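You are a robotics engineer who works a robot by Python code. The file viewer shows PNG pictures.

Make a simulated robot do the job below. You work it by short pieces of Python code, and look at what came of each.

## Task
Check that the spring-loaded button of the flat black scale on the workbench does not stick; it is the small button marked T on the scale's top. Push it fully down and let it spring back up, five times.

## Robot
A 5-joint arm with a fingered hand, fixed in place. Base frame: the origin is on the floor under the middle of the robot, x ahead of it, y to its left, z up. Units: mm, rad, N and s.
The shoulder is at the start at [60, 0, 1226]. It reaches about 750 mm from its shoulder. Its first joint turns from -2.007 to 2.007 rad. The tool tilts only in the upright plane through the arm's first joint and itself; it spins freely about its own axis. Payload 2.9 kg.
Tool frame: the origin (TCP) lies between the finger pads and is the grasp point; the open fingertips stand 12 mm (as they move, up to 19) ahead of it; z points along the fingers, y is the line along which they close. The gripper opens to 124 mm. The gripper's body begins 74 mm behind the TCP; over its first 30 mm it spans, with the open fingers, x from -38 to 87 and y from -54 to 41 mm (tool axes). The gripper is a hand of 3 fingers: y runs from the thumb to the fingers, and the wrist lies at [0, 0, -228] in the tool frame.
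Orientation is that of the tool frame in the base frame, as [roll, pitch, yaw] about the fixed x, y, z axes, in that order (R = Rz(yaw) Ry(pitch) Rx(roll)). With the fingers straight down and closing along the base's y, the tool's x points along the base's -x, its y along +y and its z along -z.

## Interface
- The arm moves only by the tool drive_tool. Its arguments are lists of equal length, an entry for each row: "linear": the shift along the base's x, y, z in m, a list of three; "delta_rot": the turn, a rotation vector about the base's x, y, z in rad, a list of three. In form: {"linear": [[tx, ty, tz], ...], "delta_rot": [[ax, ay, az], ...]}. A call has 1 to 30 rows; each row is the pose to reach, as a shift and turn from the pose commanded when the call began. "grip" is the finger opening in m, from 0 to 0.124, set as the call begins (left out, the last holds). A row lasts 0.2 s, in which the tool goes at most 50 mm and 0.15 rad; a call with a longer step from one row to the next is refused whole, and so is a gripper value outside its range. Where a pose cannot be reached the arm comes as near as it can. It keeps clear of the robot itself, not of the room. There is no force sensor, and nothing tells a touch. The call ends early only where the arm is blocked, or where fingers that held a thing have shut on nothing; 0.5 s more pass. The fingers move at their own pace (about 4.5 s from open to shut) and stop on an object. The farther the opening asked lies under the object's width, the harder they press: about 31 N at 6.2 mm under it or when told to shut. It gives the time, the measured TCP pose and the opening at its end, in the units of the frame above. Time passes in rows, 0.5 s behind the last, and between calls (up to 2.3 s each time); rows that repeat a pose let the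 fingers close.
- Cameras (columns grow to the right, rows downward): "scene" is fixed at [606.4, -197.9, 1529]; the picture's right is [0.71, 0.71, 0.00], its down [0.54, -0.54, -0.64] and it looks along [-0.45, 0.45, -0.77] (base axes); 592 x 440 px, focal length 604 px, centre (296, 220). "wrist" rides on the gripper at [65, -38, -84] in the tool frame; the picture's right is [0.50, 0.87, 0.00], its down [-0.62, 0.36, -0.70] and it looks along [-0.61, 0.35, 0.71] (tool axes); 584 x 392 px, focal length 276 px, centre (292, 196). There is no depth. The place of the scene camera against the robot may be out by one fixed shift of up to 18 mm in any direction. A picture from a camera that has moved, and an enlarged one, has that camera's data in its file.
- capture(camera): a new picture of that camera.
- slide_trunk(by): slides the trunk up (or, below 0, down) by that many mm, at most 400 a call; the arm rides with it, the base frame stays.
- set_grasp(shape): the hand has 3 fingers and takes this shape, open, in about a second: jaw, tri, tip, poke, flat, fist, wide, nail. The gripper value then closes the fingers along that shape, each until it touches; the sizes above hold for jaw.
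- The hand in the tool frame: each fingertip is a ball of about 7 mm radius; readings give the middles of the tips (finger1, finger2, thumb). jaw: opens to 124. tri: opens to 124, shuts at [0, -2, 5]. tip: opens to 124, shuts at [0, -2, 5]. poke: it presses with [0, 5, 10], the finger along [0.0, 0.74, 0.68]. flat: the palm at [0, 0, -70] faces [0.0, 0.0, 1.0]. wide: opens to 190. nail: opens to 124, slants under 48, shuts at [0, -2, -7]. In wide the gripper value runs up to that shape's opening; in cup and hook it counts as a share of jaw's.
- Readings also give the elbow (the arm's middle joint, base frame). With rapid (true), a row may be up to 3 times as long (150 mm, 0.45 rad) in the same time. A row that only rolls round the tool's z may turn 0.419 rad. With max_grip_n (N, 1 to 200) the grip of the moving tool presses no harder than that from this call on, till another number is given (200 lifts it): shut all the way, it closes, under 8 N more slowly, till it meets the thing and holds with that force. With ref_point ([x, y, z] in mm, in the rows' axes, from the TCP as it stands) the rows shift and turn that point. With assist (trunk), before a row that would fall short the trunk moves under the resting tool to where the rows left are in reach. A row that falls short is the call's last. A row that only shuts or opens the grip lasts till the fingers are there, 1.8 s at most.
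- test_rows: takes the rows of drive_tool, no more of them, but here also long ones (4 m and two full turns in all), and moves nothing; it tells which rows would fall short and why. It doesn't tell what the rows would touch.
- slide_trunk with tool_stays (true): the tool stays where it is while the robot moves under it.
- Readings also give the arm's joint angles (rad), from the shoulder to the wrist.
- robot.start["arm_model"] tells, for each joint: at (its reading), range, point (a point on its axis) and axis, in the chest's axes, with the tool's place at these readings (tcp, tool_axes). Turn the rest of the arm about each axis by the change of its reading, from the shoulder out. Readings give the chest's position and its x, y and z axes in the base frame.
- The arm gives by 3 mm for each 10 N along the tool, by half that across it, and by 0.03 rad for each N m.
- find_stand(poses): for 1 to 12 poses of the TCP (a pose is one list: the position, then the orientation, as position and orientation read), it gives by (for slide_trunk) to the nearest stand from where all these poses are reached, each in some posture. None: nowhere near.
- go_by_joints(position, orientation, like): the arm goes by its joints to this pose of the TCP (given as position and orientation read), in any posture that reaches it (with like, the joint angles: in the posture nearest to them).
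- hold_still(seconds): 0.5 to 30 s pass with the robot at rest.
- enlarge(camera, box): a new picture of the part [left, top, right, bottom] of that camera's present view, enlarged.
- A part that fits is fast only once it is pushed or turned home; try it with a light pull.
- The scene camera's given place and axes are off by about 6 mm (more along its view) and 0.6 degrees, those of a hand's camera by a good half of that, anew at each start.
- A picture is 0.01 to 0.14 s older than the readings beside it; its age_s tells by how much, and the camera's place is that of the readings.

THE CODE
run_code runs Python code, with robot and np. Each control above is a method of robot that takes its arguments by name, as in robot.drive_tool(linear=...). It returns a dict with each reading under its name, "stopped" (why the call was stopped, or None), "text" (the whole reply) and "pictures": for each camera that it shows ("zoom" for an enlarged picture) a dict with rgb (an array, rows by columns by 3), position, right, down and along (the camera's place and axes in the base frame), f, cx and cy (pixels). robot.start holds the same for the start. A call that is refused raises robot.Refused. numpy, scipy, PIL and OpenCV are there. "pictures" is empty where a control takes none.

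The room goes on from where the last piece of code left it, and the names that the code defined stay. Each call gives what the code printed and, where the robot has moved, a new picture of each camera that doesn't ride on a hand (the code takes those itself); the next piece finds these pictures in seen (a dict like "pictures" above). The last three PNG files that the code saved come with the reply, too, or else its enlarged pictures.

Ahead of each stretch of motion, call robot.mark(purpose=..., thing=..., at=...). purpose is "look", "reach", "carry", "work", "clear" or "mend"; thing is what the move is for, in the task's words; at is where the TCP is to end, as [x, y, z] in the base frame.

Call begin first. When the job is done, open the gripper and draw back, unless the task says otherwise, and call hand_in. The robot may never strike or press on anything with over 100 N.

Request:
begin()

```text
The code runs in /workdir/runs/start0.
t: 0.0
position: [274.5, 252.4, 1146.0]
orientation: [-3.139, 0.002, -3.141]
grip_width: 123.8
shape: jaw
fingertips: [[59.1, 33.9, 5.0], [-58.6, 34.0, 4.4], [-0.3, -68.6, 5.8]]
joint angles: [-0.864, 0.354, 0.0, 1.895, 0.0, 0.89, -0.707]
elbow: [147.2, 99.0, 1491.9]
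trunk travel left (down, up): [-767.0, 223.0]
chest position: [1.0, 3.1, 1226.5]
chest axes: [[1.0, 0.0004, 0.0], [-0.0004, 1.0, -0.0021], [0.0, 0.0021, 1.0]]
at 0 s; pictures: scene
```

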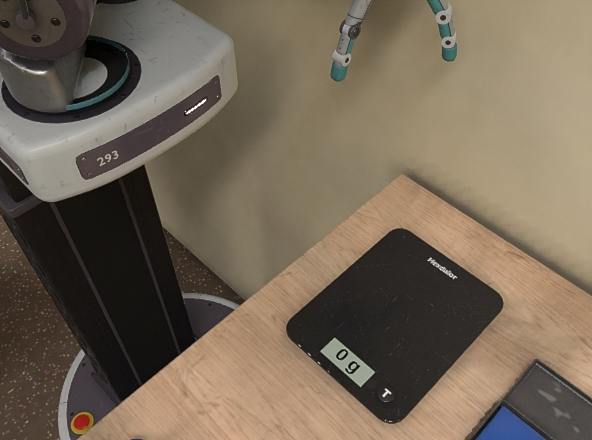

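```python
from PIL import Image
print(robot.start.keys())
print(robot.start['arm_model'])
p=robot.start['pictures']['scene']
print({k:v for k,v in p.items() if k!='rgb'})
w=robot.capture(camera='wrist')
pw0=w['pictures']['wrist']
print({k:v for k,v in pw0.items() if k!='rgb'})
Image.fromarray(pw0['rgb']).resize((1168,784),Image.LANCZOS).save('w0.png')
z=robot.enlarge(camera='scene',box=[340,360,440,435])
pz=z['pictures']['zoom']
print({k:v for k,v in pz.items() if k!='rgb'}, pz['rgb'].shape)
Image.fromarray(pz['rgb']).save('z0.png')
z=robot.enlarge(camera='scene',box=[260,210,540,435])
pz1=z['pictures']['zoom']
Image.fromarray(pz1['rgb']).save('z1.png')
```

```text
dict_keys(['stopped', 'text', 't', 'position', 'orientation', 'grip_width', 'shape', 'fingertips', 'joint angles', 'elbow', 'trunk travel left (down, up)', 'chest position', 'chest axes', 'pictures', 'arm_model'])
{'at': [-0.86376, 0.35413, 0.0, 1.89595, 0.0, 0.89082, -0.70738], 'range': [[-1.95477, 1.95477], [-0.31416, 2.70526], [0.0, 0.0], [0.03491, 2.56563], [0.0, 0.0], [-2.00713, 2.00713], [-3.00197, 3.00197]], 'point': [[60.0, -2.3, -99.9], [60.0, -2.5, 0.1], [79.9, 20.5, 82.8], [146.3, 97.9, 264.5], [196.3, 156.5, 244.8], [274.1, 247.7, 148.3], [274.1, 247.9, 78.3]], 'axis': [[0.0, 0.0021, -1.0], [-0.7603, 0.6495, 0.0014], [0.0, 0.0, 0.0], [-0.7603, 0.6495, 0.0014], [0.0, 0.0, 0.0], [-0.7603, 0.6495, 0.0014], [0.0004, 0.0026, -1.0]], 'slides': [False, False, False, False, False, False, False], 'tcp': [274.1, 248.3, -79.9], 'tool_axes': [[-1.0, -0.0004, -0.0004], [-0.0004, 1.0, 0.0026], [0.0004, 0.0026, -1.0]]}
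{'position': array([ 606.4, -197.9, 1529. ]), 'right': array([0.7077, 0.7065, 0.    ]), 'down': array([ 0.5438, -0.5448, -0.6383]), 'along': array([-0.451 ,  0.4518, -0.7698]), 'f': 604.4, 'cx': 296.0, 'cy': 220.0, 'age_s': 0.036}
{'position': array([ 210. ,  215.9, 1230.5]), 'right': array([-0.5007,  0.8656, -0.0011]), 'down': array([0.6161, 0.3573, 0.7019]), 'along': array([ 0.608 ,  0.3508, -0.7123]), 'f': 275.6, 'cx': 292.0, 'cy': 196.0, 'age_s': 0.056}
{'position': array([ 606.4, -197.9, 1529. ]), 'right': array([0.7077, 0.7065, 0.    ]), 'down': array([ 0.5438, -0.5448, -0.6383]), 'along': array([-0.451 ,  0.4518, -0.7698]), 'f': 3546.1, 'cx': -255.5, 'cy': -821.3, 'age_s': 0.036} (440, 592, 3)
at 0 s; pictures: w0.png, z0.png, z1.png
```

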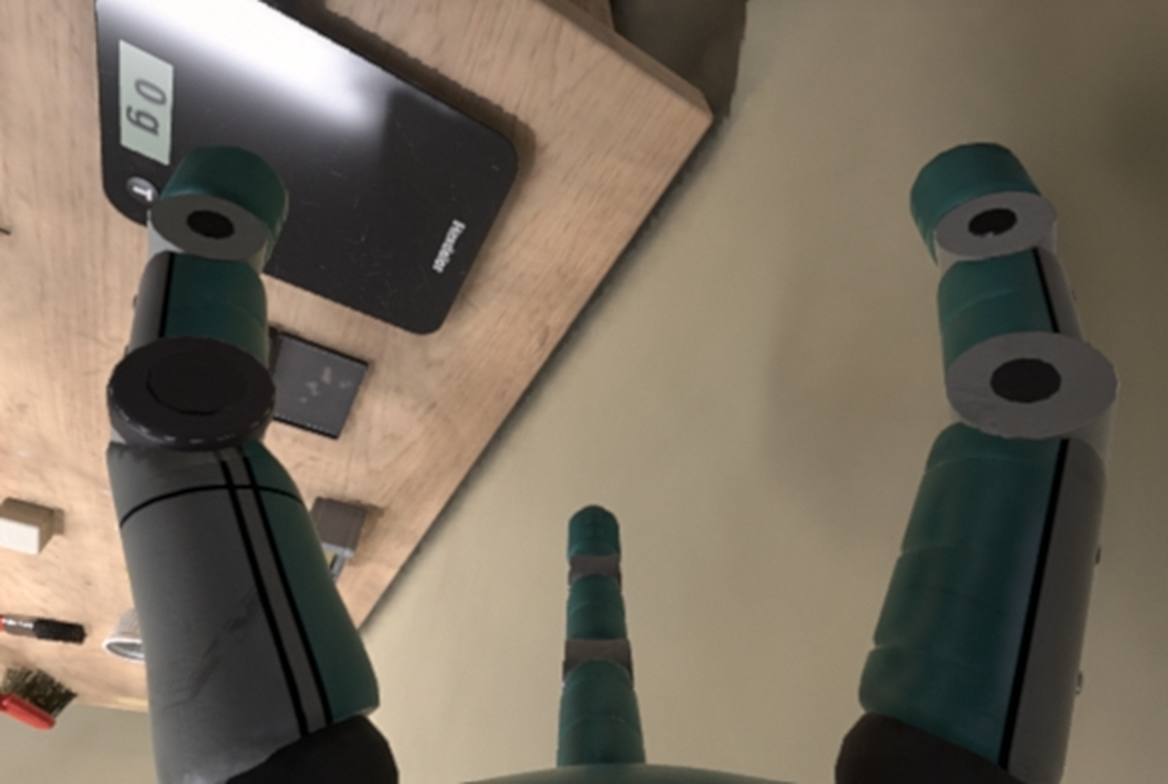

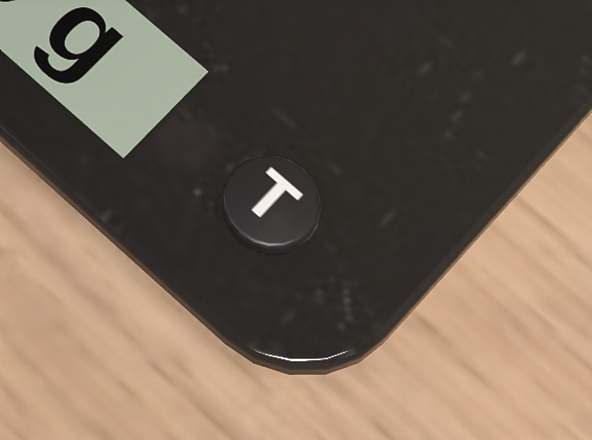

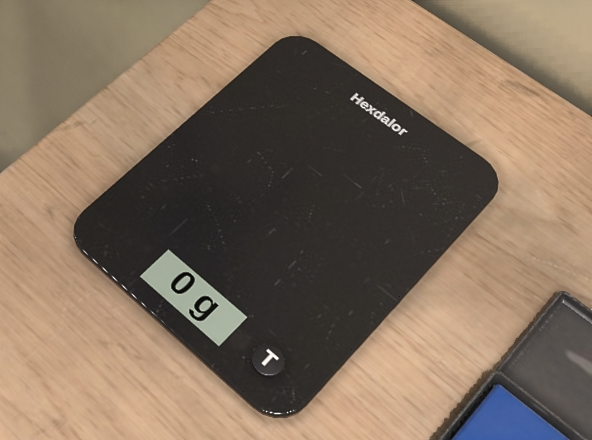

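```python
def zoom(cam,box,name):
    z=robot.enlarge(camera=cam,box=box)['pictures']['zoom']
    Image.fromarray(z['rgb']).save(name)
    print(name,{k:v for k,v in z.items() if k!='rgb'}, z['rgb'].shape)
    return z
wz0=zoom('wrist',[0,5,170,120],'wz0.png')
sz0=zoom('scene',[305,325,425,415],'sz0.png')
sz1=zoom('scene',[310,0,480,120],'sz1.png')
```

```text
wz0.png {'position': array([ 210. ,  215.9, 1230.5]), 'right': array([-0.5007,  0.8656, -0.0011]), 'down': array([0.6161, 0.3573, 0.7019]), 'along': array([ 0.608 ,  0.3508, -0.7123]), 'f': 939.5, 'cx': 995.3, 'cy': 651.1, 'age_s': 0.056} (392, 584, 3)
sz0.png {'position': array([ 606.4, -197.9, 1529. ]), 'right': array([0.7077, 0.7065, 0.    ]), 'down': array([ 0.5438, -0.5448, -0.6383]), 'along': array([-0.451 ,  0.4518, -0.7698]), 'f': 2955.1, 'cx': -41.3, 'cy': -513.3, 'age_s': 0.036} (440, 592, 3)
sz1.png {'position': array([ 606.4, -197.9, 1529. ]), 'right': array([0.7077, 0.7065, 0.    ]), 'down': array([ 0.5438, -0.5448, -0.6383]), 'along': array([-0.451 ,  0.4518, -0.7698]), 'f': 2104.9, 'cx': -48.8, 'cy': 766.1, 'age_s': 0.036} (440, 592, 3)
at 0 s; pictures: wz0.png, sz0.png, sz1.png
```

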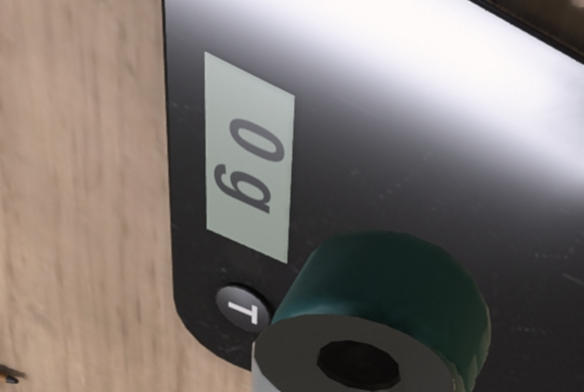

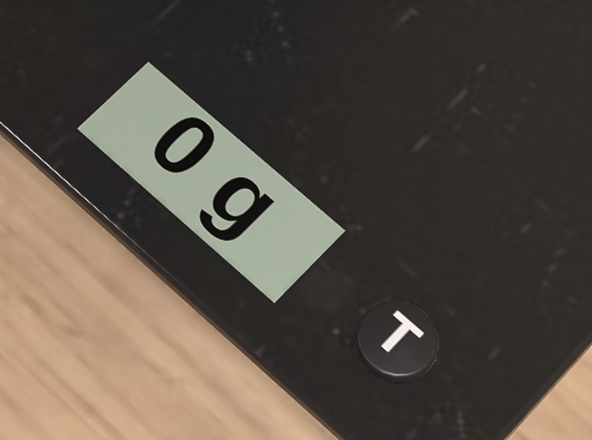

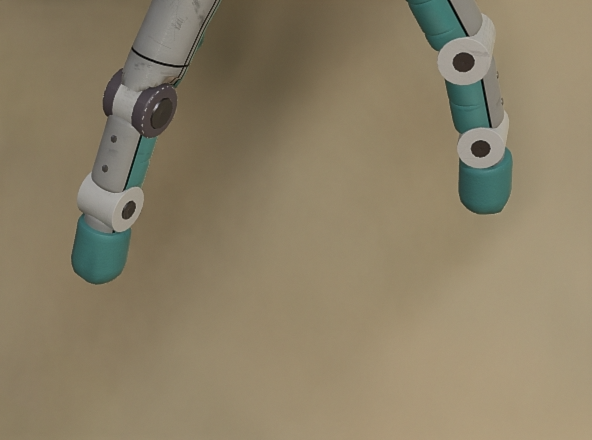

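```python
from scipy.spatial.transform import Rotation as Rot
def ray(p,u,v):
    d=p['along']+p['right']*(u-p['cx'])/p['f']+p['down']*(v-p['cy'])/p['f']
    return np.array(p['position'],float), d/np.linalg.norm(d)
def proj(p,X):
    d=np.array(X)-p['position']; z=d@p['along']
    return np.array([p['cx']+p['f']*(d@p['right'])/z, p['cy']+p['f']*(d@p['down'])/z])
def tri(rs):
    A=np.zeros((3,3));b=np.zeros(3)
    for o,d in rs:
        M=np.eye(3)-np.outer(d,d);A+=M;b+=M@o
    X=np.linalg.solve(A,b)
    return X,[np.linalg.norm(np.cross(X-o,d)) for o,d in rs]
S={'TL':(148.5,62),'BL':(77.5,128.5),'BR':(275,303),'TR':(345.5,231),'T':(408,324),'Tb':(385,349)}
W={'TL':(295,96),'BL':(204.5,51.5),'BR':(207,229),'TR':(287,263.5),'T':(254,313),'Tb':(228,304.5)}
for k in S:
    X,e=tri([ray(sz0,*S[k]),ray(wz0,*W[k])]);print(k,X.round(1),np.round(e,1))
st=robot.start
R=Rot.from_euler('xyz',st['orientation']).as_matrix()
for f in st['fingertips']:
    X=np.array(st['position'])+R@np.array(f);print(X,proj(sz1,X),proj(pw0,X)*2)
print(st['text'])
```

```text
TL [393.2  72.3 903. ] [5. 5.]
BL [393.2  48.  903.1] [4.8 4.8]
BR [454.   47.9 902.3] [5. 5.]
TR [454.   72.1 902.2] [5.3 5.3]
T [478.6  63.6 904.5] [5.5 5.5]
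Tb [479.   55.6 905. ] [5.2 5.2]
[ 215.39022111  286.25189714 1140.7939362 ] [149.38403032  72.66759239] [933.82535141 184.92996236]
[ 333.08870538  286.42320685 1141.62907356] [440.21819679 222.92013606] [582.34901178 522.80960843]
[ 274.8519084   183.7853897  1140.37848657] [ 69.88978568 291.0549547 ] [224.89572975 184.45587863]
t: 0.0
position: [274.5, 252.4, 1146.0]
orientation: [-3.139, 0.002, -3.141]
grip_width: 123.8
shape: jaw
fingertips: [[59.1, 33.9, 5.0], [-58.6, 34.0, 4.4], [-0.3, -68.6, 5.8]]
joint angles: [-0.864, 0.354, 0.0, 1.895, 0.0, 0.89, -0.707]
elbow: [147.2, 99.0, 1491.9]
trunk travel left (down, up): [-767.0, 223.0]
chest position: [1.0, 3.1, 1226.5]
chest axes: [[1.0, 0.0004, 0.0], [-0.0004, 1.0, -0.0021], [0.0, 0.0021, 1.0]]
at 0 s; pictures: none, as the robot has not moved
```

```python
robot.mark(purpose='reach',thing='button marked T on the black scale',at=[479,60,935])
r=robot.set_grasp(shape='poke')
print(r['text'])
pw1=robot.capture(camera='wrist')['pictures']['wrist']
Image.fromarray(pw1['rgb']).resize((1168,784),Image.LANCZOS).save('w1.png')
```

```text
t: 1.6
position: [274.5, 252.1, 1145.7]
orientation: [-3.139, 0.002, -3.141]
grip_width: 0.0
shape: poke
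fingertips: [[12.1, 7.4, -24.3], [-12.3, 6.1, -24.8], [0.3, 3.9, 2.7]]
joint angles: [-0.864, 0.354, 0.0, 1.897, 0.0, 0.89, -0.709]
elbow: [146.2, 99.8, 1490.5]
trunk travel left (down, up): [-767.0, 223.0]
chest position: [1.0, 3.1, 1226.5]
chest axes: [[1.0, 0.0, 0.0], [0.0, 1.0, -0.0021], [0.0, 0.0021, 1.0]]
at 2 s; pictures: scene, w1.png
```

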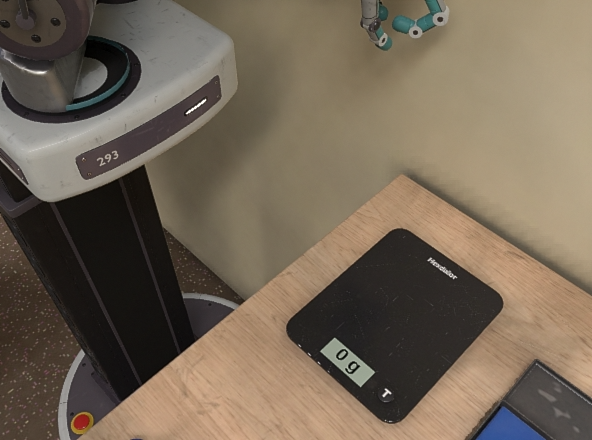

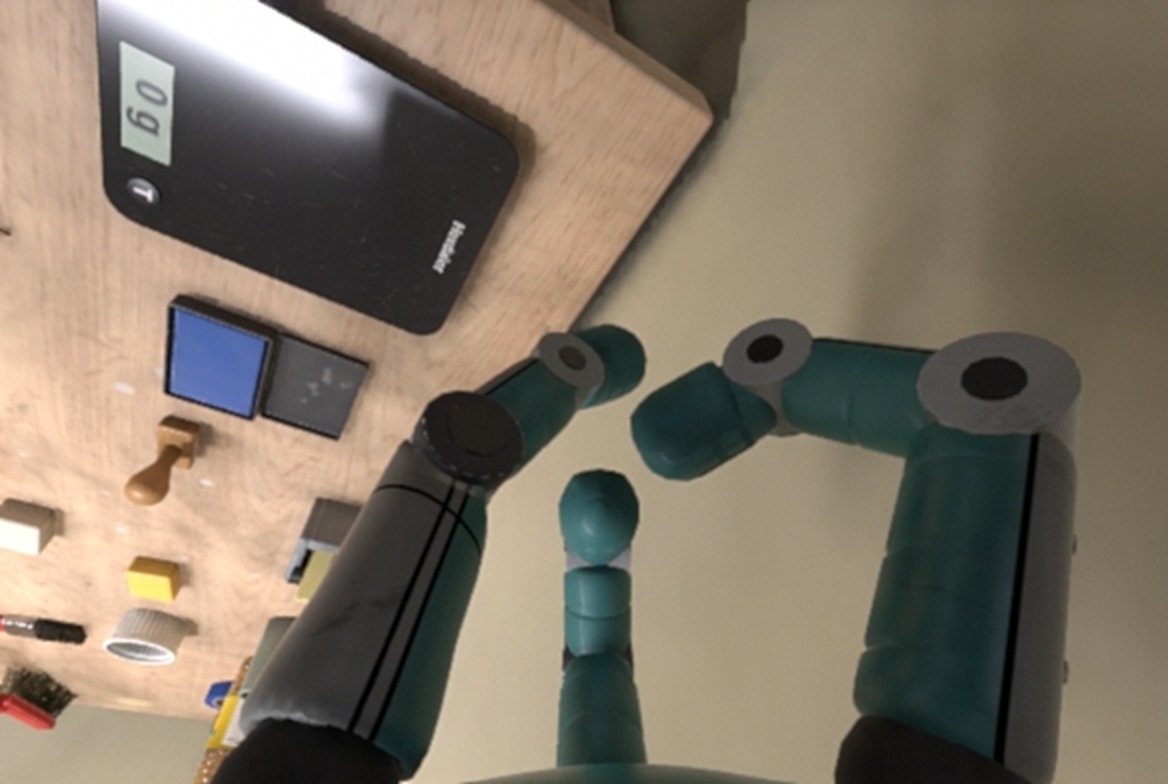

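```python
r1=r
wz1=zoom('wrist',[20,10,170,110],'wz1.png')
wz1b=zoom('wrist',[250,150,420,290],'wz1b.png')
sz2=zoom('scene',[350,0,460,80],'sz2.png')
def smooth(n):
    t=np.arange(1,n+1)/n
    return 3*t**2-2*t**3
p0=np.array(r['position']); R0=Rot.from_euler('xyz',r['orientation'])
Rd=Rot.from_matrix(np.diag([-1.,1,-1]))
rv=(Rd*R0.inv()).as_rotvec()
goal=np.array([479,56,970.])
c=np.array([479,56,1060.])
s=smooth(14)
P=[(1-t)**2*p0+2*t*(1-t)*c+t*t*goal for t in s]
lin=[((q-p0)/1000).tolist() for q in P]; rot=[(rv*t).tolist() for t in s]
print(np.linalg.norm(np.diff(np.vstack([p0,P]),axis=0),axis=1).round(1),rv)
print(robot.test_rows(linear=lin+[((np.array([479,56,905])-p0)/1000).tolist()],delta_rot=rot+[rot[-1]])['text'])
```

```text
wz1.png {'position': array([ 210.1,  215.7, 1230.2]), 'right': array([-0.5004,  0.8658, -0.0013]), 'down': array([0.6166, 0.3574, 0.7014]), 'along': array([ 0.6078,  0.3502, -0.7128]), 'f': 1073.0, 'cx': 1059.0, 'cy': 725.5, 'age_s': 0.031} (392, 584, 3)
wz1b.png {'position': array([ 210.1,  215.7, 1230.2]), 'right': array([-0.5004,  0.8658, -0.0013]), 'down': array([0.6166, 0.3574, 0.7014]), 'along': array([ 0.6078,  0.3502, -0.7128]), 'f': 771.7, 'cx': 171.6, 'cy': 128.8, 'age_s': 0.031} (392, 584, 3)
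sz2.png {'position': array([ 606.4, -197.9, 1529. ]), 'right': array([0.7077, 0.7065, 0.    ]), 'down': array([ 0.5438, -0.5448, -0.6383]), 'along': array([-0.451 ,  0.4518, -0.7698]), 'f': 3253.0, 'cx': -290.6, 'cy': 1184.0, 'age_s': 0.043} (440, 592, 3)
[ 8.6 23.4 34.2 40.7 43.1 42.  38.2 32.8 26.8 21.  16.  11.7  7.4  2.6] [ 0.00259206  0.00200077 -0.00059006]
every row is in reach
fingertips at the last pose, as now bent (base frame): [[467.0, 63.0, 930.0], [491.0, 63.0, 930.0], [479.0, 60.0, 902.0]]
at 2 s; pictures: scene, wz1.png, wz1b.png, sz2.png
```

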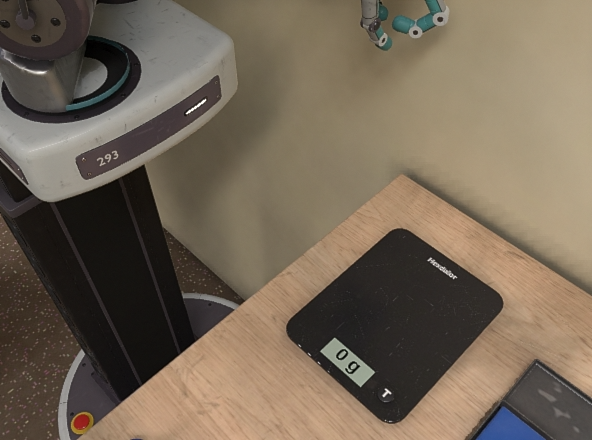

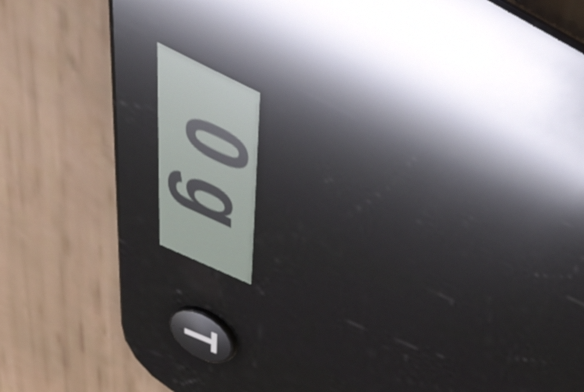

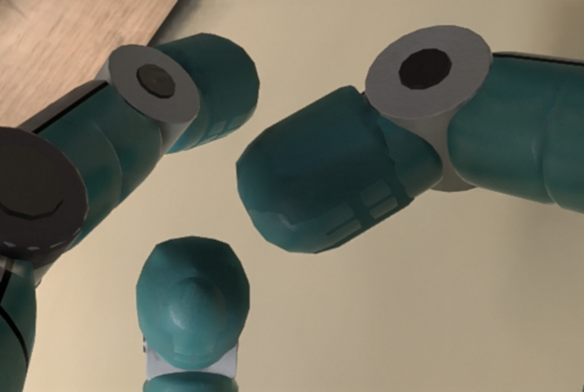

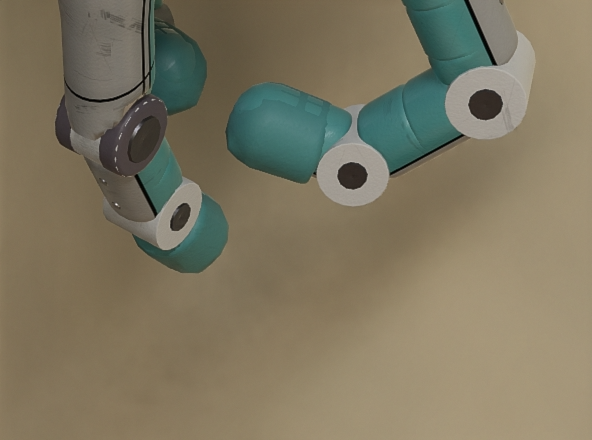

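```python
from scipy.optimize import least_squares
def tips(r):
    R=Rot.from_euler('xyz',r['orientation']).as_matrix()
    return [np.array(r['position'])+R@np.array(f) for f in r['fingertips']]
for X in tips(r1): print(X.round(1),proj(sz2,X).round(),proj(wz1b,X).round())
def Rof(r): return Rot.from_euler('xyz',r['orientation']).as_matrix()
def corr(p,dt,dr,r=None):
    q=dict(p)
    if r is not None:
        R=Rof(r); dt=R@dt; dr=R@dr
    Q=Rot.from_rotvec(dr).as_matrix()
    q['position']=p['position']+dt
    for k in('right','down','along'): q[k]=Q@p[k]
    return q
# obs: (picture, reading or None, name or point, uv, sigma_mm)
obs=[]
for k in S: obs.append((sz0,None,k,S[k],0.3))
W1={'TL':(260.5,93),'BL':(157,42.5),'BR':(160,244.5),'TR':(251,284.5),'T':(214.5,342),'Tb':(184,332)}
for k in W1: obs.append((wz1,r1,k,W1[k],0.6))
t0=tips(st);t1=tips(r1)
obs+=[(sz1,None,t0[2],(98,257),0.8),(sz1,None,t0[1],(485,188),0.8),(sz2,None,t1[2],(189,233),0.8),(sz2,None,t1[1],(267,127),0.8),(sz2,None,t1[0],(167,70),1.0)]
obs+=[(wz1b,r1,t1[2],(210,82),0.7),(wz1b,r1,t1[0],(303,186),0.7),(wz1b,r1,t1[1],(193,292),0.7),(pw0,st,t0[1],(297,265.5),0.8)]
def BA(obs,show=True):
    names=sorted({o[2] for o in obs if isinstance(o[2],str)})
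    def res(x):
        out=[]
        for p,r,k,uv,sg in obs:
            q=corr(p,x[0:3],x[3:6]) if r is None else corr(p,x[6:9],x[9:12],r)
            X=x[12+3*names.index(k):15+3*names.index(k)] if isinstance(k,str) else k
            z=(X-q['position'])@q['along']
            out+=list((proj(q,X)-uv)*z/q['f']/sg)
        out+=list(x[0:3]/11)+list(x[3:6]/0.008)+list(x[6:9]/2.5)+list(x[9:12]/0.005)
        zs=[x[14+3*names.index(k)] for k in('TL','BL','BR','TR')]
        out+=list((np.array(zs)-np.mean(zs))/0.2)
        return np.array(out)
    x0=np.r_[np.zeros(12),np.tile([450,60,903.],len(names))]
    s=least_squares(res,x0,x_scale='jac')
    sd=np.sqrt(np.diag(np.linalg.inv(s.jac.T@s.jac)))
    if show:
        print('cost',s.cost,'scene',s.x[:3].round(1),s.x[3:6].round(4),'wrist',s.x[6:9].round(1),sd[6:9].round(1),s.x[9:12].round(4))
        for i,n in enumerate(names): print(n,s.x[12+3*i:15+3*i].round(1),sd[12+3*i:15+3*i].round(1))
    return s.x,{n:s.x[12+3*i:15+3*i] for i,n in enumerate(names)},s
x,pts,sol=BA(obs)
```

```text
[ 262.3  259.6 1170. ] [116. 128.] [274. 177.]
[ 286.7  258.3 1170.5] [208. 179.] [161. 282.]
[ 274.2  256.  1143. ] [136. 278.] [191.  80.]
cost 9.44444752571125 scene [ -8.3   2.2 -16.6] [-0.0038  0.0041  0.0031] wrist [-2.8 -2.   2.6] [1.1 0.9 1. ] [-0.0002  0.0007  0.0009]
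BL [390.7  44.  902.9] [1.6 1.8 2.7]
BR [450.   44.2 902.9] [1.9 1.9 2.7]
T [474.1  59.9 905.3] [2.  1.8 2.8]
TL [390.6  67.9 902.9] [1.6 1.7 2.7]
TR [449.9  67.9 902.9] [1.9 1.8 2.7]
Tb [474.4  51.8 906. ] [2.  1.9 2.8]
at 2 s; pictures: none, as the robot has not moved
```

```python
goal=np.array([474.4,52.5,950.])
c=np.array([474.4,52.5,1060.])
s=smooth(14)
P=[(1-t)**2*p0+2*t*(1-t)*c+t*t*goal for t in s]
lin=[((q-p0)/1000).tolist() for q in P]; rot=[(rv*t).tolist() for t in s]
robot.mark(purpose='reach',thing='button marked T on the black scale',at=goal.tolist())
r2=robot.drive_tool(linear=lin,delta_rot=rot)
print(r2['text'])
cmd=goal.copy()
pw2=robot.capture(camera='wrist')['pictures']['wrist']
Image.fromarray(pw2['rgb']).resize((1168,784),Image.LANCZOS).save('w2.png')
q=corr(pw2,x[6:9],x[9:12],r2)
for k in pts: print(k,proj(q,pts[k]).round(1))
```

```text
t: 4.8
position: [475.2, 53.0, 950.1]
orientation: [-3.139, 0.002, -3.141]
grip_width: 0.0
shape: poke
fingertips: [[14.3, 8.0, -26.4], [-13.8, 8.2, -27.0], [-0.5, 1.6, 5.2]]
joint angles: [-0.126, 1.023, 0.0, 1.55, 0.0, 0.567, -1.447]
elbow: [325.9, 35.1, 1349.8]
joints allow a turn about the tool's z of: [4.363, -1.571]
trunk travel left (down, up): [-767.0, 223.0]
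chest position: [1.2, 2.2, 1227.0]
chest axes: [[1.0, 0.0, -0.0011], [0.0, 1.0, -0.0014], [0.0011, 0.0014, 1.0]]
BL [408.5 -90.9]
BR [309.7  72.6]
T [310.4 131. ]
TL [457.2 -42.6]
TR [351.2  97.7]
Tb [296.9 125.1]
at 5 s; pictures: scene, w2.png
```

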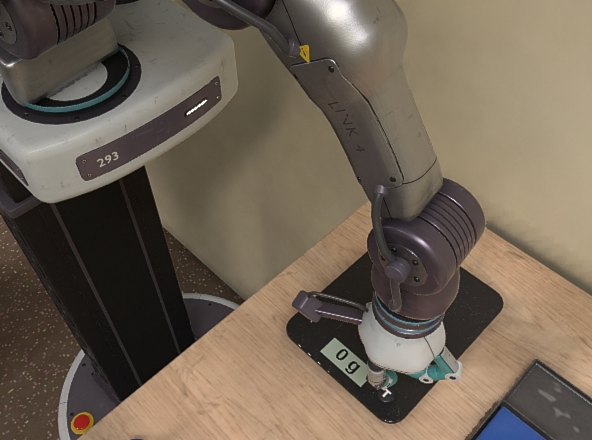

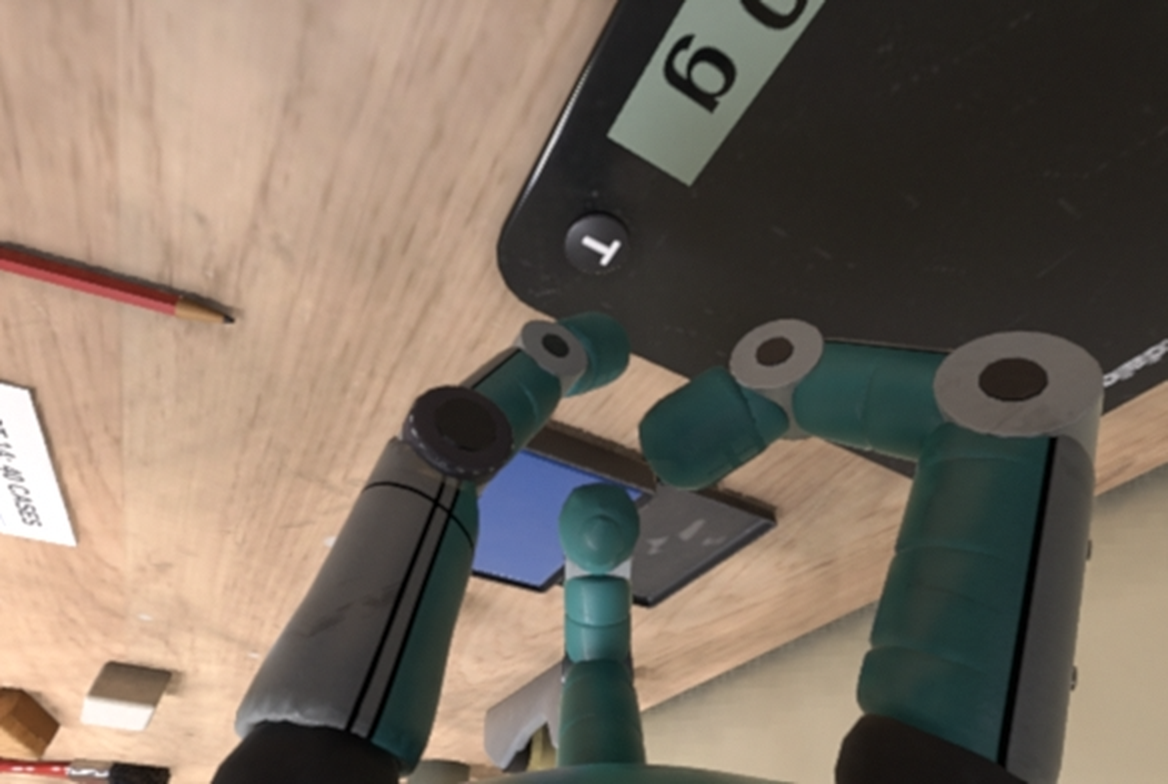

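```python
wz2=zoom('wrist',[250,55,385,145],'wz2.png')
wz2b=zoom('wrist',[250,150,420,290],'wz2b.png')
sz3=zoom('scene',[335,345,435,420],'sz3.png')
```

```text
wz2.png {'position': array([ 410. ,   15.5, 1034. ]), 'right': array([-0.5016,  0.8651, -0.001 ]), 'down': array([0.6171, 0.3586, 0.7004]), 'along': array([ 0.6063,  0.3508, -0.7137]), 'f': 1192.3, 'cx': 181.7, 'cy': 611.3, 'age_s': 0.029} (392, 584, 3)
wz2b.png {'position': array([ 410. ,   15.5, 1034. ]), 'right': array([-0.5016,  0.8651, -0.001 ]), 'down': array([0.6171, 0.3586, 0.7004]), 'along': array([ 0.6063,  0.3508, -0.7137]), 'f': 771.7, 'cx': 171.6, 'cy': 128.8, 'age_s': 0.029} (392, 584, 3)
sz3.png {'position': array([ 606.4, -197.9, 1529. ]), 'right': array([0.7077, 0.7065, 0.    ]), 'down': array([ 0.5438, -0.5448, -0.6383]), 'along': array([-0.451 ,  0.4518, -0.7698]), 'f': 3546.1, 'cx': -226.1, 'cy': -733.3, 'age_s': 0.042} (440, 592, 3)
at 5 s; pictures: wz2.png, wz2b.png, sz3.png
```

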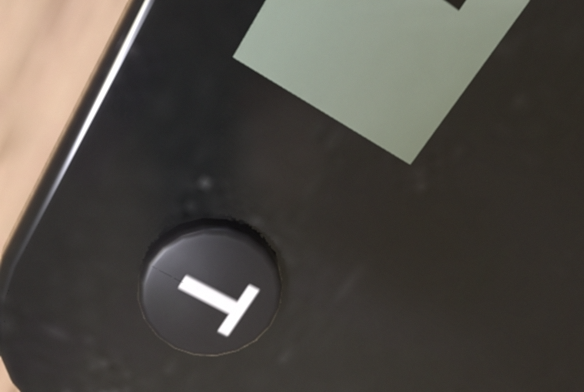

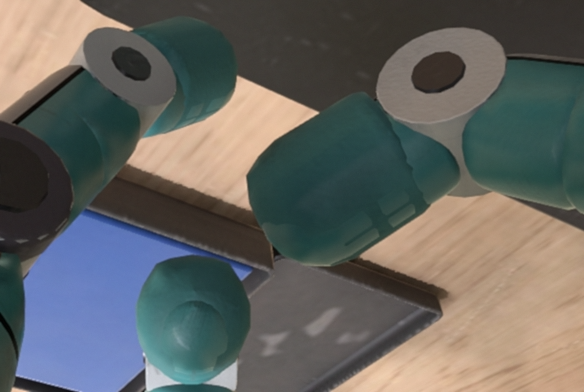

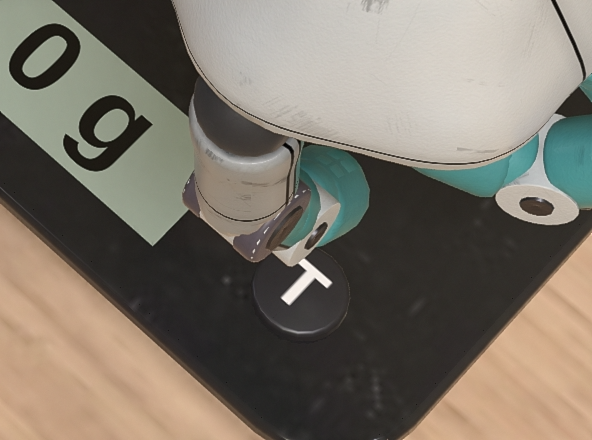

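```python
W2={'BR':(233,57),'TR':(410.5,164.5),'T':(238.5,310.5),'Tb':(182,282),'C':(210.5,293)}
obs2=list(obs)
for k in W2: obs2.append((wz2,r2,k,W2[k],0.3))
obs2+=[(pz,None,'C',(272,201),0.3),(wz1,r1,'C',(201,336),0.6)]
t2=tips(r2)
obs2+=[(sz3,None,t2[2],(326,189),0.7),(wz2b,r2,t2[2],(188,65),0.7),(wz2b,r2,t2[0],(316,196),0.7),(wz2b,r2,t2[1],(193,311),0.7)]
x,pts,sol=BA(obs2)
print(t2[2])
print(np.round(sol.fun[:2*len(obs2)].reshape(-1,2),1).tolist())
```

```text
cost 22.875673672007295 scene [ -7.8  -0.2 -11.7] [-0.0073  0.0016  0.0013] wrist [-3.2 -0.9  1.8] [0.7 0.7 0.7] [-0.0012  0.0051  0.0052]
BL [390.7  42.7 899.1] [0.6 0.6 1.1]
BR [450.7  42.8 899.1] [0.5 0.5 1.1]
C [475.4  54.7 900.7] [0.6 0.6 1.1]
T [475.1  58.6 901.7] [0.6 0.6 1.1]
TL [390.7  66.8 899.1] [0.6 0.6 1.1]
TR [450.7  66.7 899.1] [0.5 0.6 1.1]
Tb [475.2  50.5 902. ] [0.6 0.6 1.1]
[475.70946691  54.58681506 944.89687964]
[[0.2, -0.1], [0.2, 0.1], [0.1, -0.0], [-0.0, 0.3], [-0.0, 0.2], [-0.1, -0.0], [-0.3, -0.2], [0.0, -0.3], [0.0, 0.2], [-0.2, 0.1], [-0.2, 0.3], [0.1, -0.5], [1.6, 1.1], [-1.7, 0.5], [0.2, -1.5], [-0.4, -0.9], [0.4, 0.5], [-0.3, -0.6], [-0.6, -1.4], [-2.3, -1.1], [-0.7, -1.8], [-0.0, -0.2], [0.3, 0.0], [0.3, -0.1], [-0.0, 0.3], [0.1, 0.5], [-0.7, 0.2], [0.4, 0.1], [0.7, -1.0], [1.4, 2.3], [0.9, -0.2], [-0.1, 1.8]]
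at 5 s; pictures: none, as the robot has not moved
```

```python
def goz(z,n,hold=0):
    global cmd
    d=z-cmd[2]
    lin=[[0,0,d*t/1000] for t in smooth(n)]+[[0,0,d/1000]]*hold
    r=robot.drive_tool(linear=lin,delta_rot=[[0,0,0]]*len(lin))
    cmd[2]=z
    print(r['t'],r['stopped'],r['position'],r['orientation'],r['fingertips'],tips(r)[2].round(1))
    return r
robot.mark(purpose='work',thing='button marked T on the black scale',at=[474.4,52.5,911.5])
r3=goz(911.5,7)
BOX=[250,100,385,215]
wz3=zoom('wrist',BOX,'wz3.png')
wz3b=zoom('wrist',[250,135,348,200],'wz3b.png')
sz4=zoom('scene',[310,330,440,430],'sz4.png')
```

```text
6.8 None [475.9, 52.4, 911.0] [-3.139, 0.002, -3.141] [[14.3, 8.0, -26.4], [-13.8, 8.2, -27.0], [-0.1, 0.6, 4.1]] [476.   53.  906.9]
wz3.png {'position': array([410.5,  15.1, 995.6]), 'right': array([-5.022e-01,  8.648e-01, -4.000e-04]), 'down': array([0.6149, 0.3574, 0.7029]), 'along': array([ 0.608 ,  0.3528, -0.7112]), 'f': 939.5, 'cx': 205.1, 'cy': 327.2, 'age_s': 0.038} (392, 584, 3)
wz3b.png {'position': array([410.5,  15.1, 995.6]), 'right': array([-5.022e-01,  8.648e-01, -4.000e-04]), 'down': array([0.6149, 0.3574, 0.7029]), 'along': array([ 0.608 ,  0.3528, -0.7112]), 'f': 1642.4, 'cx': 250.3, 'cy': 365.8, 'age_s': 0.038} (392, 584, 3)
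sz4.png {'position': array([ 606.4, -197.9, 1529. ]), 'right': array([0.7077, 0.7065, 0.    ]), 'down': array([ 0.5438, -0.5448, -0.6383]), 'along': array([-0.451 ,  0.4518, -0.7698]), 'f': 2659.6, 'cx': -51.6, 'cy': -484.0, 'age_s': 0.051} (440, 592, 3)
at 7 s; pictures: scene, wz3.png, wz3b.png, sz4.png
```

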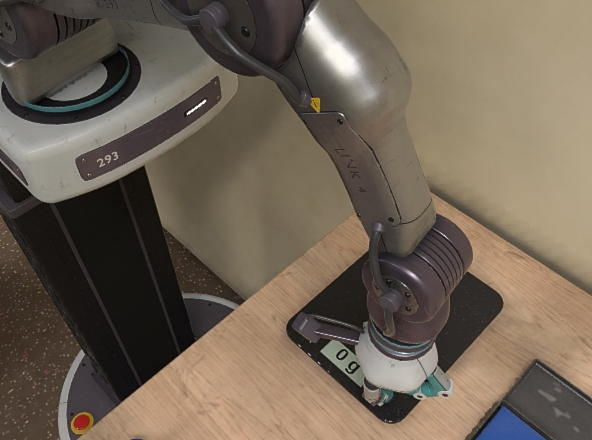

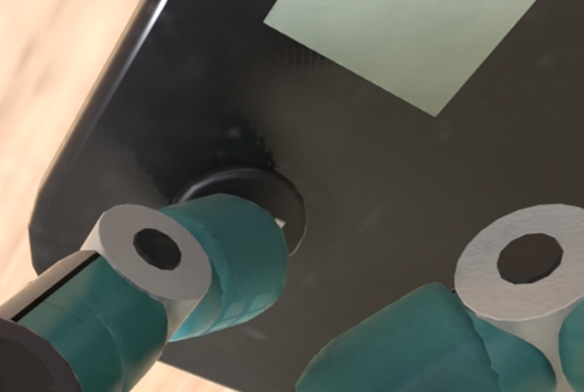

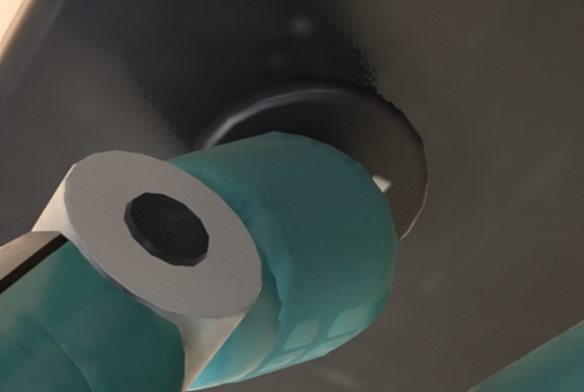

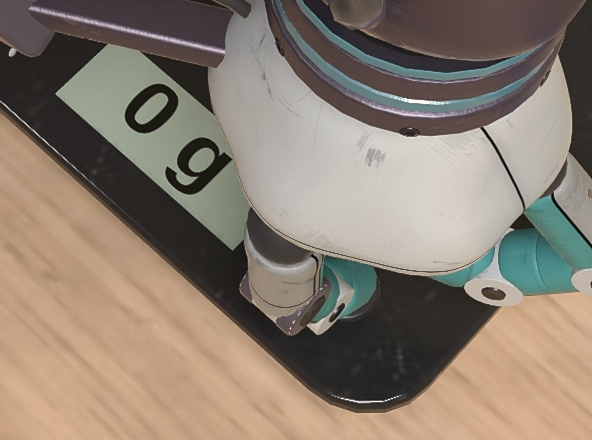

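```python
import cv2
def onz(p,uv,z):
    o,d=ray(p,*uv); return o+d*(z-o[2])/d[2]
def cw(p,r): return corr(p,x[6:9],x[9:12],r)
zt=901.85
Tc=onz(cw(wz2,r2),(259.5,291),zt); Tc2=onz(cw(wz2,r2),(248,284.5),zt)
print(Tc,Tc2)
q=cw(wz3,r3)
off=[]
for k,uv in (('BR',(263,21)),('TR',(436,117))):
    X=onz(q,uv,899.1); print(k,X,X-pts[k]); off.append(X-pts[k])
off=np.mean(off,0)
qb=cw(wz3b,r3)
for dz in (0,-1,-2,-3): print(dz,proj(qb,Tc+off+[0,0,dz]).round(1),proj(qb,Tc2+off+[0,0,dz]).round(1))
im=(255*(wz3b['rgb']/255.)**0.6).astype(np.uint8)
Image.fromarray(im[40:280,160:480]).resize((1280,960),Image.LANCZOS).save('a.png')
im=(255*(wz2['rgb']/255.)**0.6).astype(np.uint8)
Image.fromarray(im[195:375,90:330]).resize((960,720),Image.LANCZOS).save('b.png')
```

```text
[471.59559121  59.27937775 901.85      ] [471.55047019  57.61040957 901.85      ]
BR [451.23520046  43.21181849 899.1       ] [ 0.52704259  0.42596448 -0.02144448]
TR [451.27110369  66.95298934 899.1       ] [ 0.56785847  0.26778669 -0.01945484]
0 [391.2 196.1] [371.9 186.5]
-1 [390.3 187.4] [371.1 177.8]
-2 [389.4 178.7] [370.3 169.1]
-3 [388.6 170.2] [369.5 160.6]
at 7 s; pictures: a.png, b.png
```

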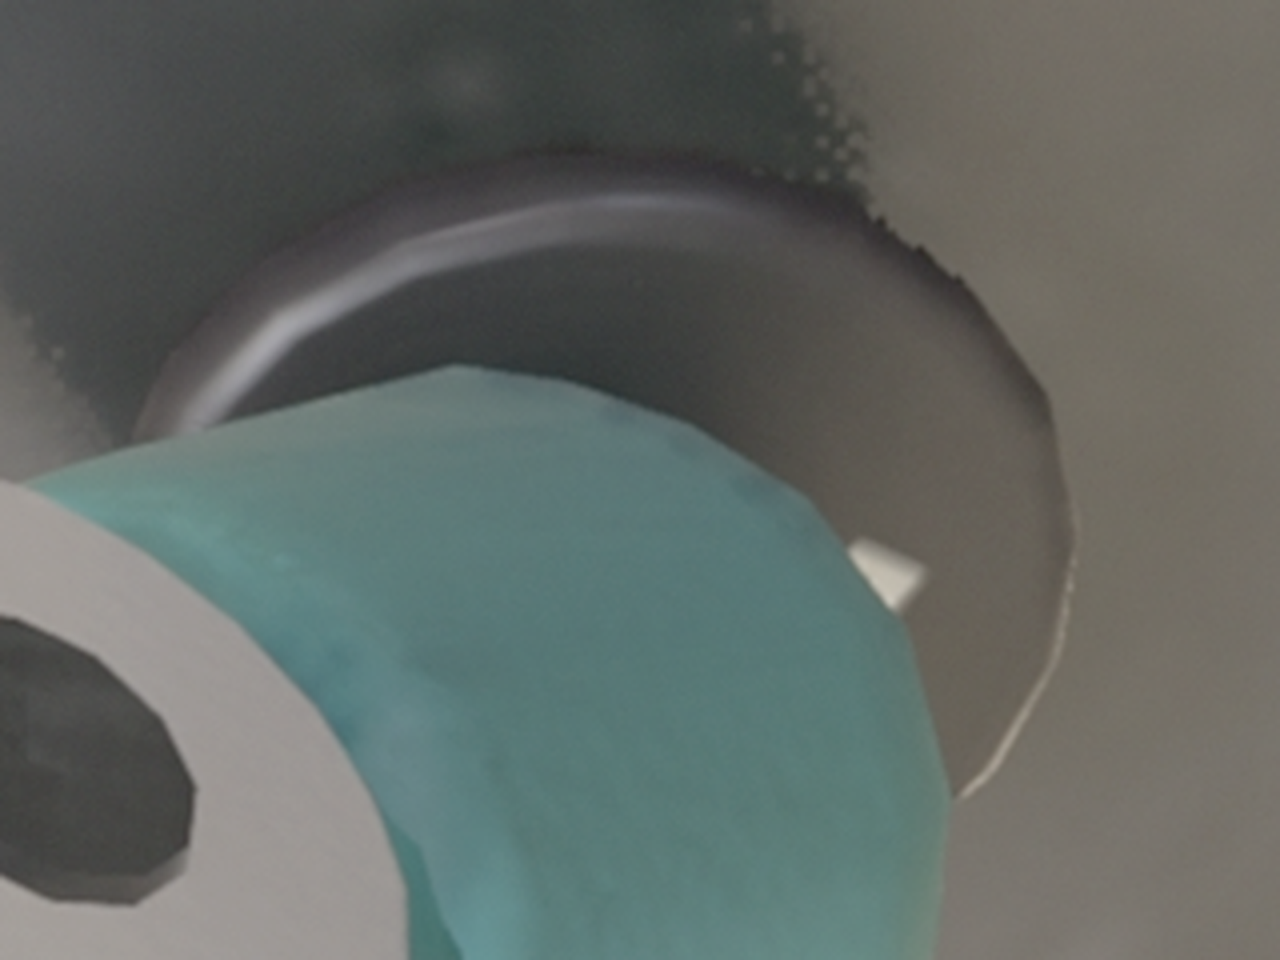

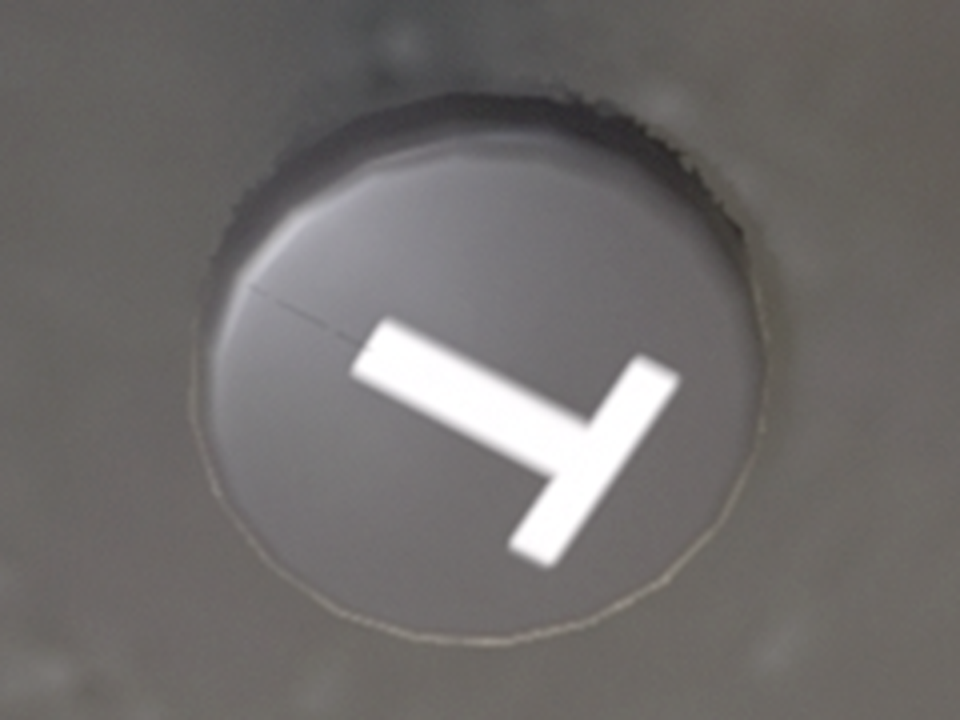

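```python
robot.mark(purpose='work',thing='button marked T on the black scale',at=[474.4,52.5,909])
r4=goz(909,2)
wz4=zoom('wrist',BOX,'wz4.png')
wz4b=zoom('wrist',[250,135,348,200],'wz4b.png')
sz5=zoom('scene',[310,330,440,430],'sz5.png')
```

```text
7.4 None [475.1, 52.8, 909.7] [-3.139, 0.002, -3.141] [[14.3, 8.0, -26.4], [-13.8, 8.2, -27.0], [0.3, 1.3, 5.3]] [474.8  54.1 904.4]
wz4.png {'position': array([409.7,  14.5, 994.8]), 'right': array([-4.999e-01,  8.661e-01,  8.000e-04]), 'down': array([0.6183, 0.3562, 0.7006]), 'along': array([ 0.6066,  0.3507, -0.7136]), 'f': 939.5, 'cx': 205.1, 'cy': 327.2, 'age_s': 0.034} (392, 584, 3)
wz4b.png {'position': array([409.7,  14.5, 994.8]), 'right': array([-4.999e-01,  8.661e-01,  8.000e-04]), 'down': array([0.6183, 0.3562, 0.7006]), 'along': array([ 0.6066,  0.3507, -0.7136]), 'f': 1642.4, 'cx': 250.3, 'cy': 365.8, 'age_s': 0.034} (392, 584, 3)
sz5.png {'position': array([ 606.4, -197.9, 1529. ]), 'right': array([0.7077, 0.7065, 0.    ]), 'down': array([ 0.5438, -0.5448, -0.6383]), 'along': array([-0.451 ,  0.4518, -0.7698]), 'f': 2659.6, 'cx': -51.6, 'cy': -484.0, 'age_s': 0.047} (440, 592, 3)
at 7 s; pictures: scene, wz4.png, wz4b.png, sz5.png
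```

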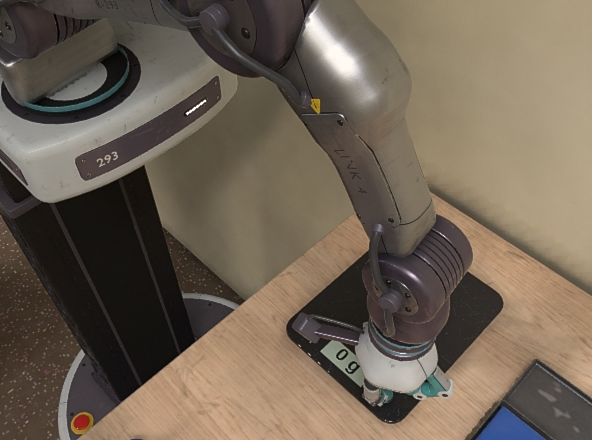

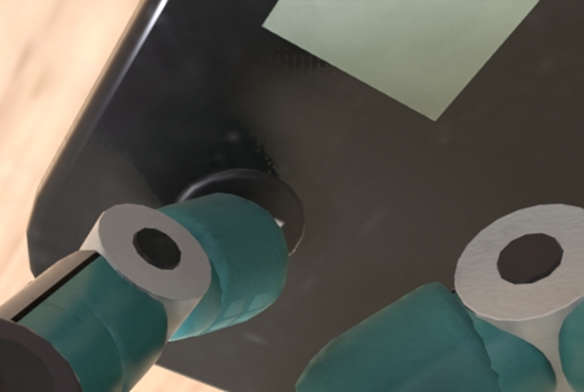

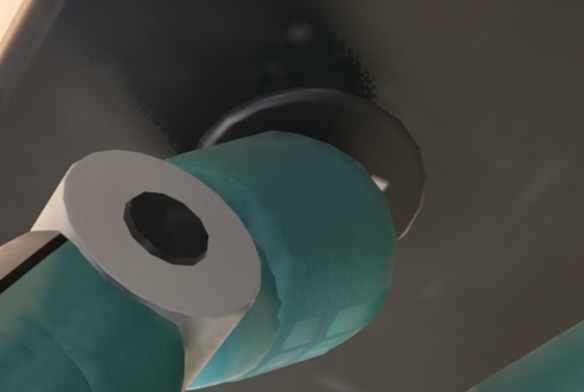

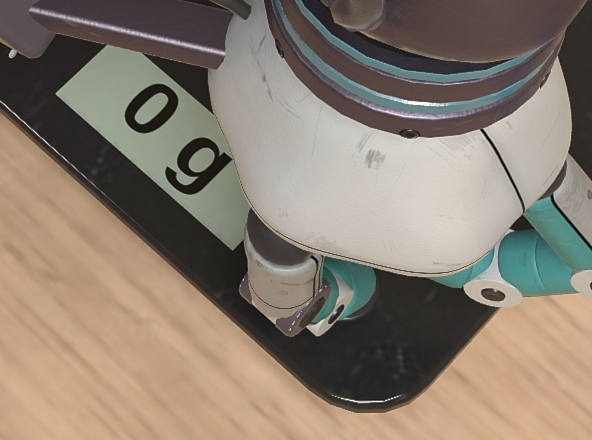

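```python
robot.mark(purpose='work',thing='button marked T on the black scale',at=[474.4,52.5,907.5])
r5=goz(907.5,1)
wz5=zoom('wrist',BOX,'wz5.png')
wz5b=zoom('wrist',[250,135,348,200],'wz5b.png')
def corner(p):
    # display's near corner by intersecting its two fitted edges
    g=p['rgb'][:,:,1].astype(float)
    m=((p['rgb'][:,:,1].astype(int)-p['rgb'][:,:,0]>2)&(g>130)&(p['rgb'][:,:,0]>120)).astype(np.uint8)
    m[190:]=0
    m=cv2.morphologyEx(m,cv2.MORPH_CLOSE,np.ones((5,5)))
    n,lab,stt,_=cv2.connectedComponentsWithStats(m)
    k=1+np.argmax(stt[1:,4]); ys,xs=np.nonzero(lab==k)
    y0=ys.max(); x0=int(xs[ys==y0].mean())
    L=[]
    for rng in (range(x0-110,x0-10),range(x0+8,x0+55)):
        E=[]
        for u in rng:
            yy=ys[xs==u]
            if len(yy)==0 or yy.max()<8: continue
            y=yy.max(); col=g[y-7:y+9,u]; a,b=col[:2].mean(),col[-2:].mean()
            E.append((u,y-7+((col-b)/(a-b)).sum()))
        E=np.array(E); L.append(np.polyfit(E[:,0],E[:,1],1))
    u=(L[1][1]-L[0][1])/(L[0][0]-L[1][0]); return np.array([u,np.polyval(L[0],u)])
for p in (wz3,wz4,wz5): print(corner(p).round(2))
print('px/mm',proj(wz5,pts['TR']+[0,0,1])-proj(wz5,pts['TR']))
```

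```text
8.0 None [475.1, 52.5, 909.7] [-3.141, 0.003, -3.141] [[14.3, 8.0, -26.4], [-13.8, 8.2, -27.0], [0.3, 1.3, 5.3]] [474.8  53.8 904.4]
wz5.png {'position': array([409.6,  14.2, 994.7]), 'right': array([-4.997e-01,  8.662e-01,  5.000e-04]), 'down': array([0.6174, 0.3558, 0.7016]), 'along': array([ 0.6076,  0.3509, -0.7126]), 'f': 939.5, 'cx': 205.1, 'cy': 327.2, 'age_s': 0.037} (392, 584, 3)
wz5b.png {'position': array([409.6,  14.2, 994.7]), 'right': array([-4.997e-01,  8.662e-01,  5.000e-04]), 'down': array([0.6174, 0.3558, 0.7016]), 'along': array([ 0.6076,  0.3509, -0.7126]), 'f': 1642.4, 'cx': 250.3, 'cy': 365.8, 'age_s': 0.037} (392, 584, 3)
[432.13 110.93]
[450.68 102.93]
[378.54  62.26]
px/mm [1.35237892 4.70268052]
at 8 s; pictures: scene, wz5.png, wz5b.png
```

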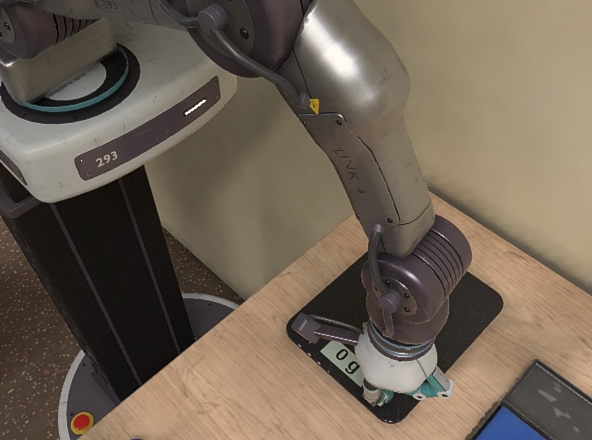

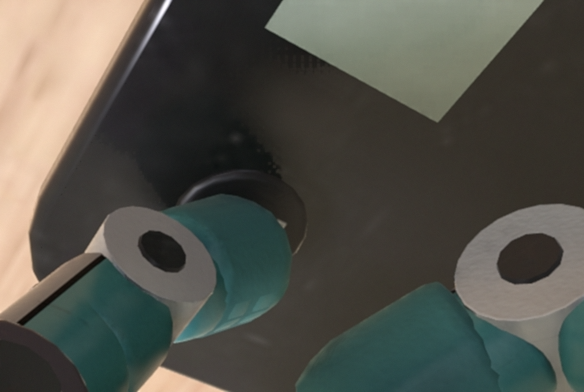

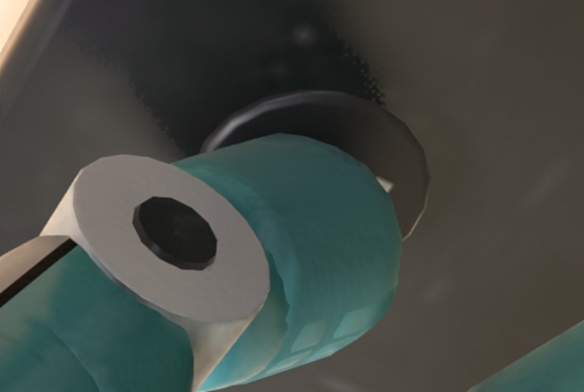

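```python
robot.mark(purpose='work',thing='button marked T on the black scale',at=[474.4,52.5,922])
r6=goz(922,3)
wz6=zoom('wrist',BOX,'wz6.png')
wz6b=zoom('wrist',[250,125,348,190],'wz6b.png')
q=cw(wz6,r6)
print(proj(q,pts['TR']))
for dz in (0,-1,-2): print(dz,proj(q,Tc+[0,0,dz]).round(1))
```

```text
9.6 None [473.9, 51.9, 923.0] [-3.139, 0.002, -3.141] [[14.3, 8.0, -26.4], [-13.8, 8.2, -27.0], [-0.1, -0.4, 5.0]] [474.   51.5 918. ]
wz6.png {'position': array([ 409. ,   16.2, 1007.1]), 'right': array([-0.5015,  0.8652, -0.0012]), 'down': array([0.6176, 0.3589, 0.6998]), 'along': array([ 0.6058,  0.3502, -0.7144]), 'f': 939.5, 'cx': 205.1, 'cy': 327.2, 'age_s': 0.045} (392, 584, 3)
wz6b.png {'position': array([ 409. ,   16.2, 1007.1]), 'right': array([-0.5015,  0.8652, -0.0012]), 'down': array([0.6176, 0.3589, 0.6998]), 'along': array([ 0.6058,  0.3502, -0.7144]), 'f': 1642.4, 'cx': 250.3, 'cy': 425.4, 'age_s': 0.045} (392, 584, 3)
[407.09726099  72.57802066]
0 [268.2 181.1]
-1 [267.8 176.7]
-2 [267.4 172.4]
at 10 s; pictures: scene, wz6.png, wz6b.png
```

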